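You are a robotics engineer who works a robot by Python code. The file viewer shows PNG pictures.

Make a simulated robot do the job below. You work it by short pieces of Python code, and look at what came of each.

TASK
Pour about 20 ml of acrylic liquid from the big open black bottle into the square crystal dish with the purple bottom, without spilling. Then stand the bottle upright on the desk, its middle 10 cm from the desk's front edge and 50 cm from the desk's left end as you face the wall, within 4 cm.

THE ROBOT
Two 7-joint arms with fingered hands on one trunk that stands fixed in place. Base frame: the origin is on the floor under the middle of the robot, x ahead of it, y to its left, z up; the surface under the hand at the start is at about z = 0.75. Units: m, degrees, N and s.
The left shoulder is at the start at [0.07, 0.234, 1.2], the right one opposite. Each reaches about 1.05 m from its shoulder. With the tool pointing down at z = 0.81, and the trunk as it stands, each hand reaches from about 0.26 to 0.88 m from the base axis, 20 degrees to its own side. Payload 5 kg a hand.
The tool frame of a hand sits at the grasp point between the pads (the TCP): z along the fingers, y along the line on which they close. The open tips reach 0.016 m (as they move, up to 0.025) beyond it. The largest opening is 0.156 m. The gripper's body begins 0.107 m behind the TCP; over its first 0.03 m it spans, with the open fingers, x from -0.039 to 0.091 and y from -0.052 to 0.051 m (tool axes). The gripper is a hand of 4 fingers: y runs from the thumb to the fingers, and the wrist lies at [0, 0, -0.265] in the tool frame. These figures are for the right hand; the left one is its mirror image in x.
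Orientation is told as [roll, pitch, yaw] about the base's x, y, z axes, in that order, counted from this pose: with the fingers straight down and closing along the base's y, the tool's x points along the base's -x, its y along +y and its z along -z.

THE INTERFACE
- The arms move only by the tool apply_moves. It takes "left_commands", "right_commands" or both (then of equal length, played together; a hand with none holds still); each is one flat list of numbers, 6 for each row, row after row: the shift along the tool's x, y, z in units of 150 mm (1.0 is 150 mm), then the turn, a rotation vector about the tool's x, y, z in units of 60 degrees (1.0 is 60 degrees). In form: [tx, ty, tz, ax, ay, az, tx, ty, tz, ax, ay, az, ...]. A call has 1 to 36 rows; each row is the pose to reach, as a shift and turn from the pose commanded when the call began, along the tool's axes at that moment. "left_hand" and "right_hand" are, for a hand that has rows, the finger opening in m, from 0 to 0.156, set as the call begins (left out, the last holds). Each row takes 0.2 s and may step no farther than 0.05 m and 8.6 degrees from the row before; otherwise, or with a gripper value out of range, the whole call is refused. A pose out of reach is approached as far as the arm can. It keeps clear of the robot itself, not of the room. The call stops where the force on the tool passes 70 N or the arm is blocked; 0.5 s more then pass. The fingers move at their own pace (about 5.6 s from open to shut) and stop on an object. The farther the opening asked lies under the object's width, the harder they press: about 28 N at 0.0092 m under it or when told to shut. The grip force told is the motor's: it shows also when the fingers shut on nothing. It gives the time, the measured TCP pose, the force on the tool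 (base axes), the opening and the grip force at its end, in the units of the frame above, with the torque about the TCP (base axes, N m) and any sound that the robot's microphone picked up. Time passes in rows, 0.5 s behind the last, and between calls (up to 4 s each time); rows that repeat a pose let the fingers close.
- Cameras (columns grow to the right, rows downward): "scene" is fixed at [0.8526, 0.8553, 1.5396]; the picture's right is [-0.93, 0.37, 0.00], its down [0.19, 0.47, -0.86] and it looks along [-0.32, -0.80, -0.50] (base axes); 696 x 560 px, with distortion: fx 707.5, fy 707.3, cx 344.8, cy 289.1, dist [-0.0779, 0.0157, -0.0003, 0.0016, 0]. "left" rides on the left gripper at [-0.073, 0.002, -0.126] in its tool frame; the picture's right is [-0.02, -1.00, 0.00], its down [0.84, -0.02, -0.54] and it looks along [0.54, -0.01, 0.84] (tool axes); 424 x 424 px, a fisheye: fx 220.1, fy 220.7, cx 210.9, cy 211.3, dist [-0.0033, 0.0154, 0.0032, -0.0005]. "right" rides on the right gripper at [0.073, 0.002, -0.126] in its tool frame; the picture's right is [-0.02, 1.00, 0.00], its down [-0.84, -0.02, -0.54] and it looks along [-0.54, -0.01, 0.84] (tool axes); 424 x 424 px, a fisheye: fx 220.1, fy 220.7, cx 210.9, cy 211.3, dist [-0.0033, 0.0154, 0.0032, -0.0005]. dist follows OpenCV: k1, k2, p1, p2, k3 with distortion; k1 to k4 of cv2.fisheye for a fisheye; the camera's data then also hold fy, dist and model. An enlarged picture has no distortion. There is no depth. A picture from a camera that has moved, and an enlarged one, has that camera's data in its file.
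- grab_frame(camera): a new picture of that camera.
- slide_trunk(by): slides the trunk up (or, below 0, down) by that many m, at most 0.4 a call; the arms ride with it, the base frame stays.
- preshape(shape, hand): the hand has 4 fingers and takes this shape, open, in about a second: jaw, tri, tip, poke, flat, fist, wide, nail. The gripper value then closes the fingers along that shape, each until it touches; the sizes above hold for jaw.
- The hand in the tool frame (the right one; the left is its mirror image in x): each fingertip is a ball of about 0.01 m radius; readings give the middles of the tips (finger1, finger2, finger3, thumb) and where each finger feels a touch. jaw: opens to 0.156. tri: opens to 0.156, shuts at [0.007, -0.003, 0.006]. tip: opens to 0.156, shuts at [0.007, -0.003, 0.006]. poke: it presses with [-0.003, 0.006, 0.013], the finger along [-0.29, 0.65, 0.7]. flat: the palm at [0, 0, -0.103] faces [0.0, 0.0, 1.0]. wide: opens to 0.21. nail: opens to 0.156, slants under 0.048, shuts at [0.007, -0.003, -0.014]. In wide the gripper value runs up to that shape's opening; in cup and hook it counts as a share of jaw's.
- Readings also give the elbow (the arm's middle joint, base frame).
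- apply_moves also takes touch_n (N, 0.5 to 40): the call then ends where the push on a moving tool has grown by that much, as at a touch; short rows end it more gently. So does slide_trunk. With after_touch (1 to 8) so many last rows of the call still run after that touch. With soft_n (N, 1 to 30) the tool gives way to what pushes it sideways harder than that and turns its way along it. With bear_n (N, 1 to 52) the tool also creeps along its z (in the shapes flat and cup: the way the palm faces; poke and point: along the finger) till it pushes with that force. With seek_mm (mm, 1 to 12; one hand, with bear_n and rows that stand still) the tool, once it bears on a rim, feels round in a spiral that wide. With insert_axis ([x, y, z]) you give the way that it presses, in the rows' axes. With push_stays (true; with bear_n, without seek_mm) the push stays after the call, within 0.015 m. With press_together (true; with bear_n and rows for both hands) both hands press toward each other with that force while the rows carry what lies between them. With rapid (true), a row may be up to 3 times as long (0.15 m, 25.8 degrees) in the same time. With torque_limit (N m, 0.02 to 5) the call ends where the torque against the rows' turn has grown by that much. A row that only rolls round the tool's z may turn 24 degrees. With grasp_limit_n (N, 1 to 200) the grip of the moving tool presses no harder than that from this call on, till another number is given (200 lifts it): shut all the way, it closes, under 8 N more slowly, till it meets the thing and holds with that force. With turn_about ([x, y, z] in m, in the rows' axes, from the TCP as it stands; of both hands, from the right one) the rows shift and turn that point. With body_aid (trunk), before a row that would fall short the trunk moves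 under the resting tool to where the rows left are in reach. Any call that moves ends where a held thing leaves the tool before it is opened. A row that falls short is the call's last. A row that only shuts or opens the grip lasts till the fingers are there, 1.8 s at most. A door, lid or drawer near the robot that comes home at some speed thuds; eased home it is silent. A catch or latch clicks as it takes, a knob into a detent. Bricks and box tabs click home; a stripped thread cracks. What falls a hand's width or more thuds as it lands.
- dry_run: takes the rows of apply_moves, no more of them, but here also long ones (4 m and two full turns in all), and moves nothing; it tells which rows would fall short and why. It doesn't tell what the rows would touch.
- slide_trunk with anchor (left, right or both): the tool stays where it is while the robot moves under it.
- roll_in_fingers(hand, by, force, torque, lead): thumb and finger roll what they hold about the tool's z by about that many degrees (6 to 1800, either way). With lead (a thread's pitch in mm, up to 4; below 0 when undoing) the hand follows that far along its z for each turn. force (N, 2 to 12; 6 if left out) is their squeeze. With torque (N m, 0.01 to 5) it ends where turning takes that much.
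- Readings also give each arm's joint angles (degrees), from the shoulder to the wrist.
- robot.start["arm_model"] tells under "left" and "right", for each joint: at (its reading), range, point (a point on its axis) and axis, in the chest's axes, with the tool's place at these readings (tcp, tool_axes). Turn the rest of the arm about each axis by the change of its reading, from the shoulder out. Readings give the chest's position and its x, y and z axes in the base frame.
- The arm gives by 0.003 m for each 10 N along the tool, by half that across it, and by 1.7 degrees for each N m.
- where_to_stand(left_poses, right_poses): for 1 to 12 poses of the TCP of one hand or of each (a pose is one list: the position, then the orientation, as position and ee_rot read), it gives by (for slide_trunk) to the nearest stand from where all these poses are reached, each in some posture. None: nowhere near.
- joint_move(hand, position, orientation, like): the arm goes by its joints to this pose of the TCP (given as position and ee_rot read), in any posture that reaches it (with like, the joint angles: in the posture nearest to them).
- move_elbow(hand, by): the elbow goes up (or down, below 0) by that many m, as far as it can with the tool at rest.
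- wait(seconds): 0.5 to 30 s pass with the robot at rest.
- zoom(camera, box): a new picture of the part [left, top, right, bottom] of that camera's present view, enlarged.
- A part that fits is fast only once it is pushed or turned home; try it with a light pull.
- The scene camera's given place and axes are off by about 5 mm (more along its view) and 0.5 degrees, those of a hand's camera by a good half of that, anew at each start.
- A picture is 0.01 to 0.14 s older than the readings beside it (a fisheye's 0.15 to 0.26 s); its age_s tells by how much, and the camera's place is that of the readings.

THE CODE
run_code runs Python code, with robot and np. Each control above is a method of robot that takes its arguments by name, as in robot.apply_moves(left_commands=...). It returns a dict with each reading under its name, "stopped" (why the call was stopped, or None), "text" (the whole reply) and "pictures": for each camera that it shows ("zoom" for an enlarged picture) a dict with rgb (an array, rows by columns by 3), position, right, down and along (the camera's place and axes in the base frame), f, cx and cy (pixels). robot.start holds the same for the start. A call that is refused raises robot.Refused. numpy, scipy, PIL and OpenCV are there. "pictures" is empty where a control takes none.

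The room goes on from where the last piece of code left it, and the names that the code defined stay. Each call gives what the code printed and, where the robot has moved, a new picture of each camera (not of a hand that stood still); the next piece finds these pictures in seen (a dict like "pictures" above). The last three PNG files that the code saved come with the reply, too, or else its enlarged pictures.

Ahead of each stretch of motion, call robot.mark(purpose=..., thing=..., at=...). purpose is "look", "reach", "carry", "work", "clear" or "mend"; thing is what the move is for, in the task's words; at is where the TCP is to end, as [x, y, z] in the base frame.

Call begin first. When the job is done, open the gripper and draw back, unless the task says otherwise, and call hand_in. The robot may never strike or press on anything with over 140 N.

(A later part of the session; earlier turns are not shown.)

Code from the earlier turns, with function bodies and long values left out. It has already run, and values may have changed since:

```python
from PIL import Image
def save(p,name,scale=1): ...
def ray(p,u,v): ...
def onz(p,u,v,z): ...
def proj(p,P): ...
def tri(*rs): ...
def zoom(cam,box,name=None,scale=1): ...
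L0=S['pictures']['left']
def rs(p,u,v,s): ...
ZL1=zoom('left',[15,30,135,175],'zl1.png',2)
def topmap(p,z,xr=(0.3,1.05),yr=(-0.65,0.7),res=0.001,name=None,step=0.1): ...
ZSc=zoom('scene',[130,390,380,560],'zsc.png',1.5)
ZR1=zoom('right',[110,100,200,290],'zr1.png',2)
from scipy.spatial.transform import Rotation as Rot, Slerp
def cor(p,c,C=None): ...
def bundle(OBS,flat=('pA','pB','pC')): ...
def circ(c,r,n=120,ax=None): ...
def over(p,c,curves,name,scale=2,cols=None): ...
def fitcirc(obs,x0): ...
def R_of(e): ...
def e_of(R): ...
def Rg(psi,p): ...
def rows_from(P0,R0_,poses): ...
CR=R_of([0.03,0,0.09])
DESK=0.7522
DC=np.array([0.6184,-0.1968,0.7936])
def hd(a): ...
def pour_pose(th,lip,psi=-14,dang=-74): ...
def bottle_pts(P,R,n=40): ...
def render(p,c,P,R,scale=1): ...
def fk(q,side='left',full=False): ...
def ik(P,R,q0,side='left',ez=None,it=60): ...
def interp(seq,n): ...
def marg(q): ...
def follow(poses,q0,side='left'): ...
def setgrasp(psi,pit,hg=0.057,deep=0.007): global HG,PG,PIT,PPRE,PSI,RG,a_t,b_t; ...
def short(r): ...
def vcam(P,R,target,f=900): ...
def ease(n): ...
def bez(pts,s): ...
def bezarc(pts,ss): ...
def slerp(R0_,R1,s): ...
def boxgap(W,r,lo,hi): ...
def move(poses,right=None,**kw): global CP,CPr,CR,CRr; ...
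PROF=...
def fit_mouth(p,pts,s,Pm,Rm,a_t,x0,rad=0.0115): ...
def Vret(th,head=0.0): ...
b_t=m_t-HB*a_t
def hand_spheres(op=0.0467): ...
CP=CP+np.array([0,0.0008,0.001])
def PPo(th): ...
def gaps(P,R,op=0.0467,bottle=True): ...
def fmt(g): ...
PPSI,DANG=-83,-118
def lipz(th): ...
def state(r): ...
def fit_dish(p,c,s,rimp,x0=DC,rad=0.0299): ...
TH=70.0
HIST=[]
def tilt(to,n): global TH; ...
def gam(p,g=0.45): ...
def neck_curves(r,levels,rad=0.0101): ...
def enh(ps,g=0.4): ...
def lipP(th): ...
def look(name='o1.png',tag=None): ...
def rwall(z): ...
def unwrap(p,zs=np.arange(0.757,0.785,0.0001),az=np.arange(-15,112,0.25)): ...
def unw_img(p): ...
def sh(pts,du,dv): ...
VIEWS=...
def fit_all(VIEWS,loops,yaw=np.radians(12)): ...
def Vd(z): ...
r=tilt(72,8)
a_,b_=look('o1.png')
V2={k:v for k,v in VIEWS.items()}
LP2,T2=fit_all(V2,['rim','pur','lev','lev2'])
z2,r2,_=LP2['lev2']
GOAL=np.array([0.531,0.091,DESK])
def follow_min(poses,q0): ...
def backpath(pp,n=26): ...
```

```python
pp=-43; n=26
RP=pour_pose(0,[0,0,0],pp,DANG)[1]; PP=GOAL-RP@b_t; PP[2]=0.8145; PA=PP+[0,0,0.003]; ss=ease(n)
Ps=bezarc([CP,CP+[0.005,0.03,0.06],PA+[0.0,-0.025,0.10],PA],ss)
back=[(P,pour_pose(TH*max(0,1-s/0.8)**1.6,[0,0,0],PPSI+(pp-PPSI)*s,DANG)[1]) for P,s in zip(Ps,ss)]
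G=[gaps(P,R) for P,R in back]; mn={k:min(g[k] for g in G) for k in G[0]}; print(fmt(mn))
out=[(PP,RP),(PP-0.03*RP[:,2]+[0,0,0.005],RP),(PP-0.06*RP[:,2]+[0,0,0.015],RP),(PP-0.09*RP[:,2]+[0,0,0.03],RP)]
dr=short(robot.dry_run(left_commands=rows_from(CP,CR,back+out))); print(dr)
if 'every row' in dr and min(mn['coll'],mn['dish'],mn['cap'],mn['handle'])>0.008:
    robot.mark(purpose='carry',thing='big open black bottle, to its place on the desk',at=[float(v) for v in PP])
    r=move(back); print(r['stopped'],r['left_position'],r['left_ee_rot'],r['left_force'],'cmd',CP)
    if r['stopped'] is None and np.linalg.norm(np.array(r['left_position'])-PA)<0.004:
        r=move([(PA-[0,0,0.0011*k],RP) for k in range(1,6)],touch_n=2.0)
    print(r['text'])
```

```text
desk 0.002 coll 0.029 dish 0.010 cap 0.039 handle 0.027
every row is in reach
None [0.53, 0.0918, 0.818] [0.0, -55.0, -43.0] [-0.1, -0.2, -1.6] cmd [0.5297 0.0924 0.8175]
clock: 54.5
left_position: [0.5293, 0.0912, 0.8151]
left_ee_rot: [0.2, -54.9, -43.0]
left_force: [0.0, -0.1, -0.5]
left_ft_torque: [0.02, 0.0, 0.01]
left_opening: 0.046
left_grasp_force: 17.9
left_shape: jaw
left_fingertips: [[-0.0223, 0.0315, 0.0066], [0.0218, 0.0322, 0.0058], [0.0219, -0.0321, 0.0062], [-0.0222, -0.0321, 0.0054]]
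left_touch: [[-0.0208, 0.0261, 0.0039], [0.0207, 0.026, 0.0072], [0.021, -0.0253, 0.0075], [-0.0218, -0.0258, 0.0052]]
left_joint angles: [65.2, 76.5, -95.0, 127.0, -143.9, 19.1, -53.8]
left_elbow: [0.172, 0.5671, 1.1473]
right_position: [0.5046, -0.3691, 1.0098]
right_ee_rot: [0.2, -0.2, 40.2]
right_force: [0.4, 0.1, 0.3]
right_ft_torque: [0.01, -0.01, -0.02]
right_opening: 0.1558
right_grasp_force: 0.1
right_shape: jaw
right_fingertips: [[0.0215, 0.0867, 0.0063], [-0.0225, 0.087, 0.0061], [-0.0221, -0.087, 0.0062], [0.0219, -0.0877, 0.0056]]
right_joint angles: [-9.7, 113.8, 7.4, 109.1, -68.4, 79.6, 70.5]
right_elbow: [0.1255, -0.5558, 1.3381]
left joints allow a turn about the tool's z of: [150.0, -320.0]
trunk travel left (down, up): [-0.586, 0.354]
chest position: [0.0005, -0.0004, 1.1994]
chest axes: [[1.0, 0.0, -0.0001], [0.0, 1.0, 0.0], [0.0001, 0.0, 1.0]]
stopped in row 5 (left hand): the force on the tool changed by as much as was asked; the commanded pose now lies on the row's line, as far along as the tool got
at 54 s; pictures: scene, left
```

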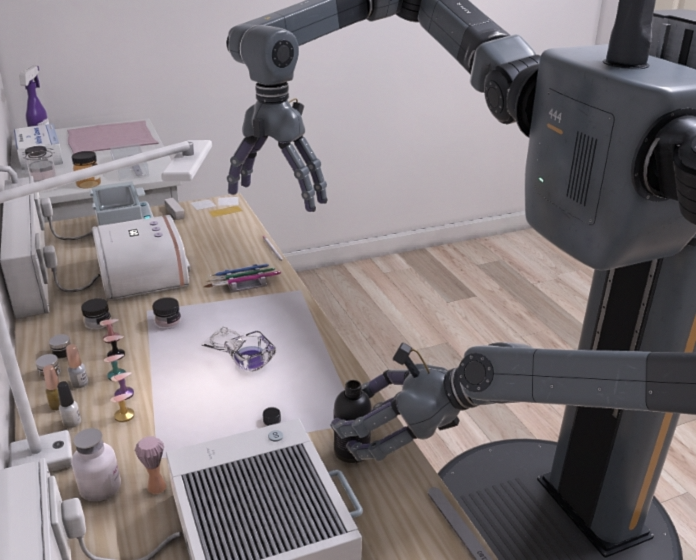

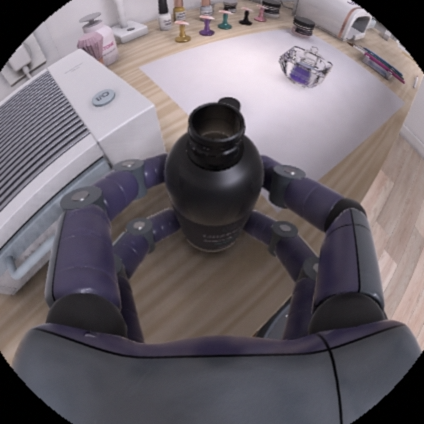

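```python
Pm=np.array(r['left_position']);Rm=R_of(r['left_ee_rot']); BB=Pm+Rm@b_t
edge=[onz(cor(ZL1,'l'),u/2,v/2,DESK) for u,v in [(520,796),(848,803),(362,475),(170,78)]]
fr=[onz(cor(ZR1,'r'),u/2,v/2,DESK)[0] for u,v in [(120,52),(840,34)]]
XF=np.mean([edge[0][0],edge[1][0]]+fr); YL=np.mean([edge[i][1] for i in (0,2,3)])
print(edge,fr,'bottle',BB,'from front %.3f, from left end %.3f'%(BB[0]-XF,YL-BB[1]))
PO=CP-0.095*RP[:,2]+[0,0.012,0.04]
ret=[(P,RP) for P in bezarc([CP,CP-0.04*RP[:,2],CP-0.08*RP[:,2]+[0,0,0.005],PO],ease(9))]
hs=hand_spheres(0.082)
print('bottle gap',[round(float((np.hypot(*((P+hs[:,:3]@R.T)[:,:2]-BB[:2]).T)-0.029-hs[:,3]).min()),3) for P,R in ret], fmt({k:min(gaps(P,R,0.082,False)[k] for P,R in ret) for k in ('coll','handle')}))
dr=short(robot.dry_run(left_commands=rows_from(CP,CR,ret))); print(dr)
if 'every row' in dr and abs(BB[0]-XF-0.1)<0.015 and abs(YL-BB[1]-0.5)<0.015:
    robot.mark(purpose='clear',thing='big open black bottle',at=[float(v) for v in PO])
    r=move([(CP,CR)],left_hand=0.082); print(r['stopped'],r['left_opening'],r['left_force'])
    if r['left_opening']>0.076:
        r=move(ret); print(r['text'])
```

```text
[array([0.4319, 0.59  , 0.7522]), array([0.4335, 0.2762, 0.7522]), array([0.6511, 0.5921, 0.7522]), array([0.793 , 0.5918, 0.7522])] [np.float64(0.4284780411841505), np.float64(0.4288375125380467)] bottle [0.5306 0.0898 0.752 ] from front 0.100, from left end 0.501
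bottle gap [0.011, 0.01, 0.011, 0.016, 0.023, 0.031, 0.037, 0.04, 0.042] coll 0.028 handle 0.018
every row is in reach
None 0.0813 [-0.1, 0.4, -0.2]
clock: 58.0
left_position: [0.4738, 0.1574, 0.9082]
left_ee_rot: [0.1, -55.0, -43.0]
left_force: [0.3, -0.5, -0.2]
left_ft_torque: [0.01, 0.02, -0.02]
left_opening: 0.0814
left_grasp_force: 0.1
left_shape: jaw
left_fingertips: [[-0.0224, 0.0492, 0.0058], [0.0218, 0.0506, 0.0061], [0.0217, -0.0506, 0.0055], [-0.0216, -0.051, 0.0059]]
left_joint angles: [66.5, 101.4, -94.3, 137.9, -97.3, 13.9, -102.2]
left_elbow: [0.0343, 0.5856, 1.2136]
right_position: [0.5046, -0.3691, 1.0099]
right_ee_rot: [0.2, -0.2, 40.2]
right_force: [1.0, 0.0, 0.2]
right_ft_torque: [0.03, 0.0, -0.03]
right_opening: 0.1558
right_grasp_force: 0.0
right_shape: jaw
right_fingertips: [[0.0215, 0.0867, 0.0063], [-0.0225, 0.087, 0.0061], [-0.0221, -0.087, 0.0062], [0.0219, -0.0877, 0.0056]]
right_joint angles: [-9.7, 113.8, 7.4, 109.1, -68.4, 79.6, 70.5]
right_elbow: [0.1255, -0.5558, 1.3381]
left joints allow a turn about the tool's z of: [70.0, -280.0]
trunk travel left (down, up): [-0.586, 0.354]
chest position: [0.0004, -0.0003, 1.1994]
chest axes: [[1.0, 0.0, 0.0], [0.0, 1.0, 0.0], [0.0, 0.0, 1.0]]
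at 58 s; pictures: scene, left
```

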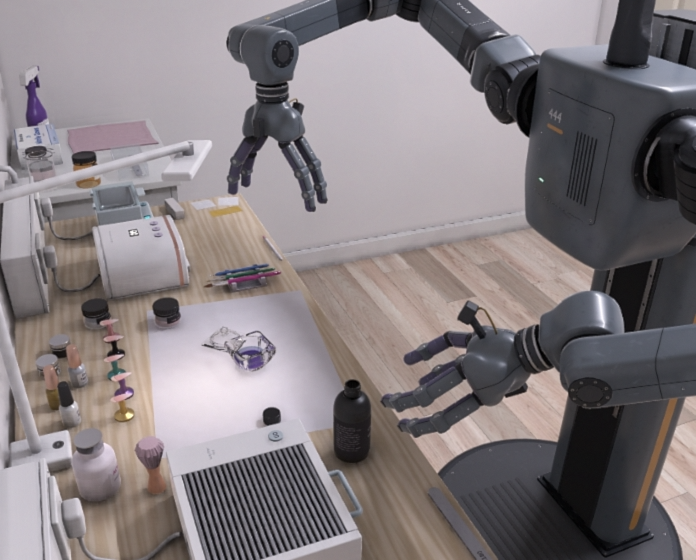

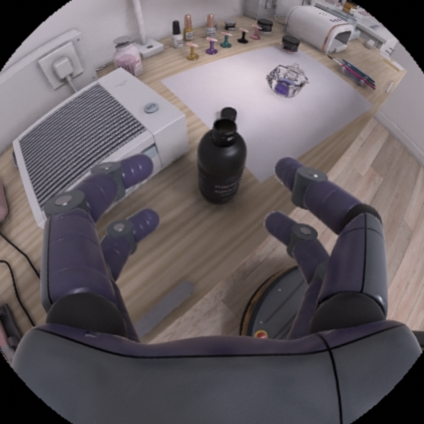

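```python
F1=zoom('scene',[200,310,290,385]); over(F1,'s',[circ([DC[0],DC[1],0.772],0.0263,60)],'o1.png',1.5)
F2=zoom('scene',[145,285,390,475]); over(F2,'s',[circ(BB+[0,0,h],r_,30) for h,r_ in (PROF[1],PROF[-1])],'o2.png',1.6)
F3=zoom('right',[185,170,310,295],'o3.png',2.2)
```

```text
at 58 s; pictures: o1.png, o2.png, o3.png
```

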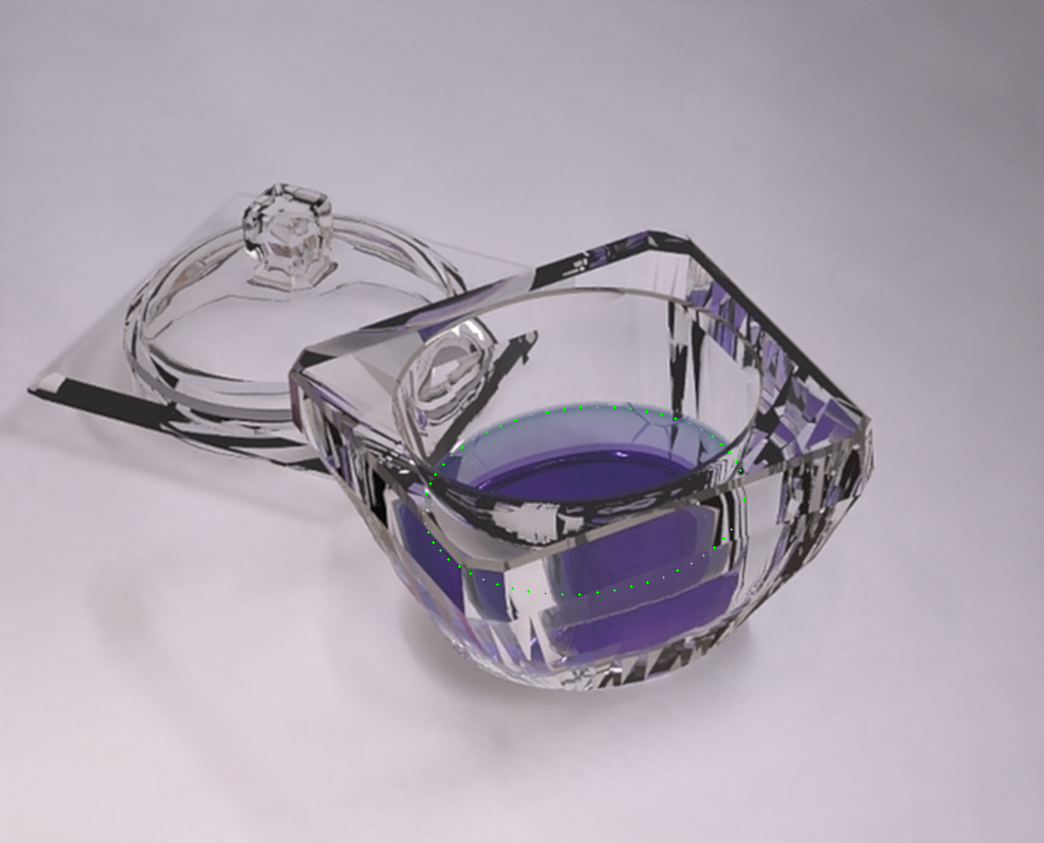

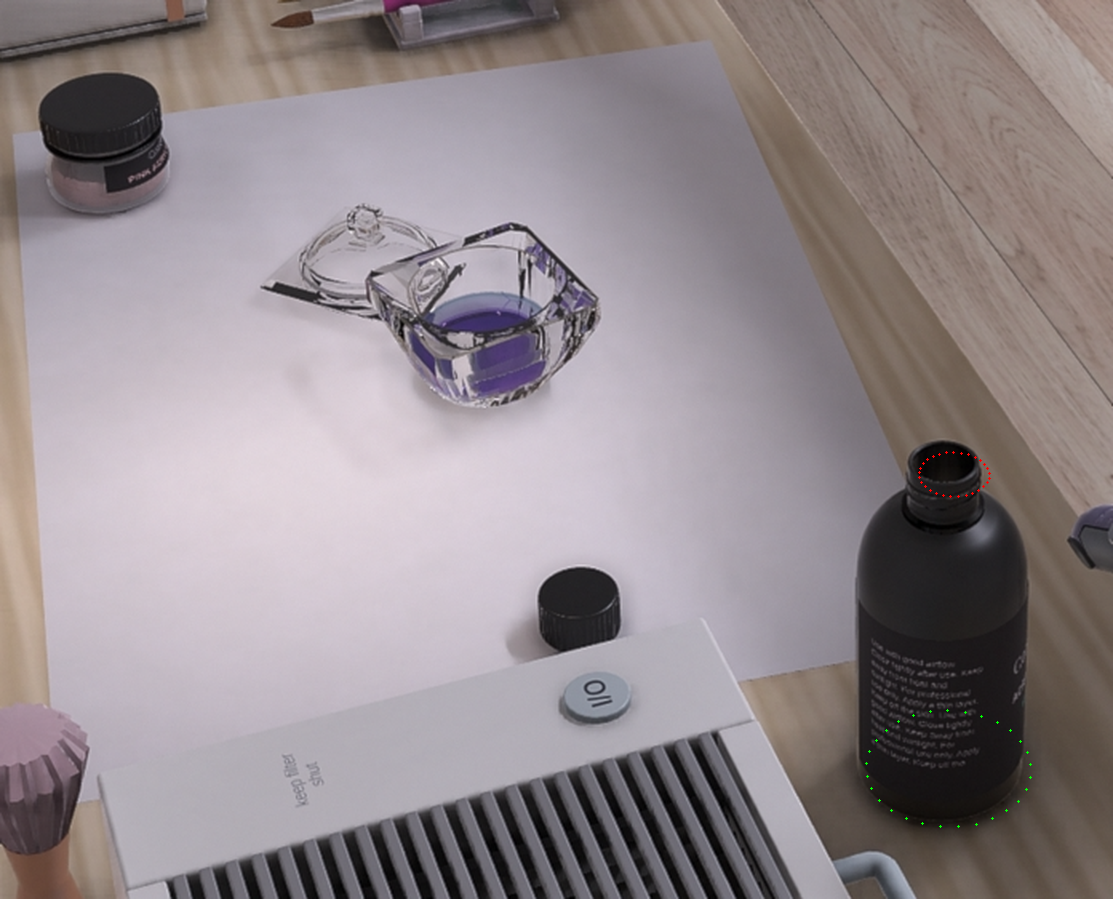

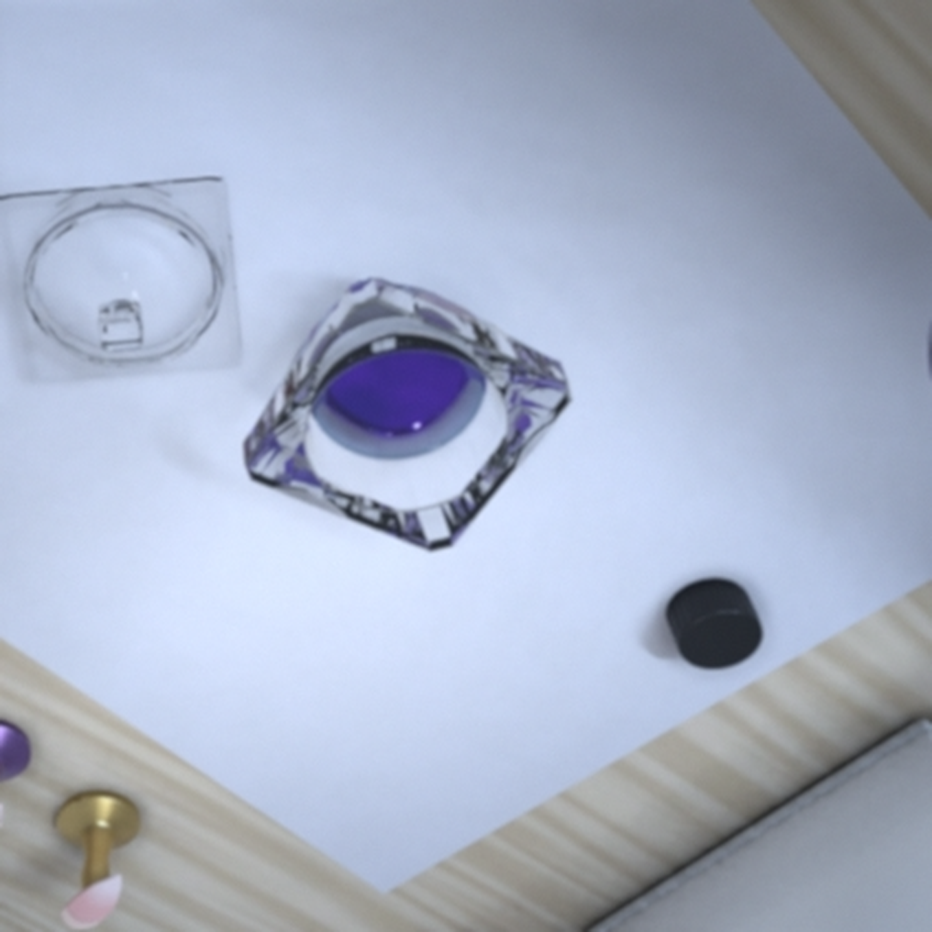

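Request:
hand_in()

```text
Handed in.
```

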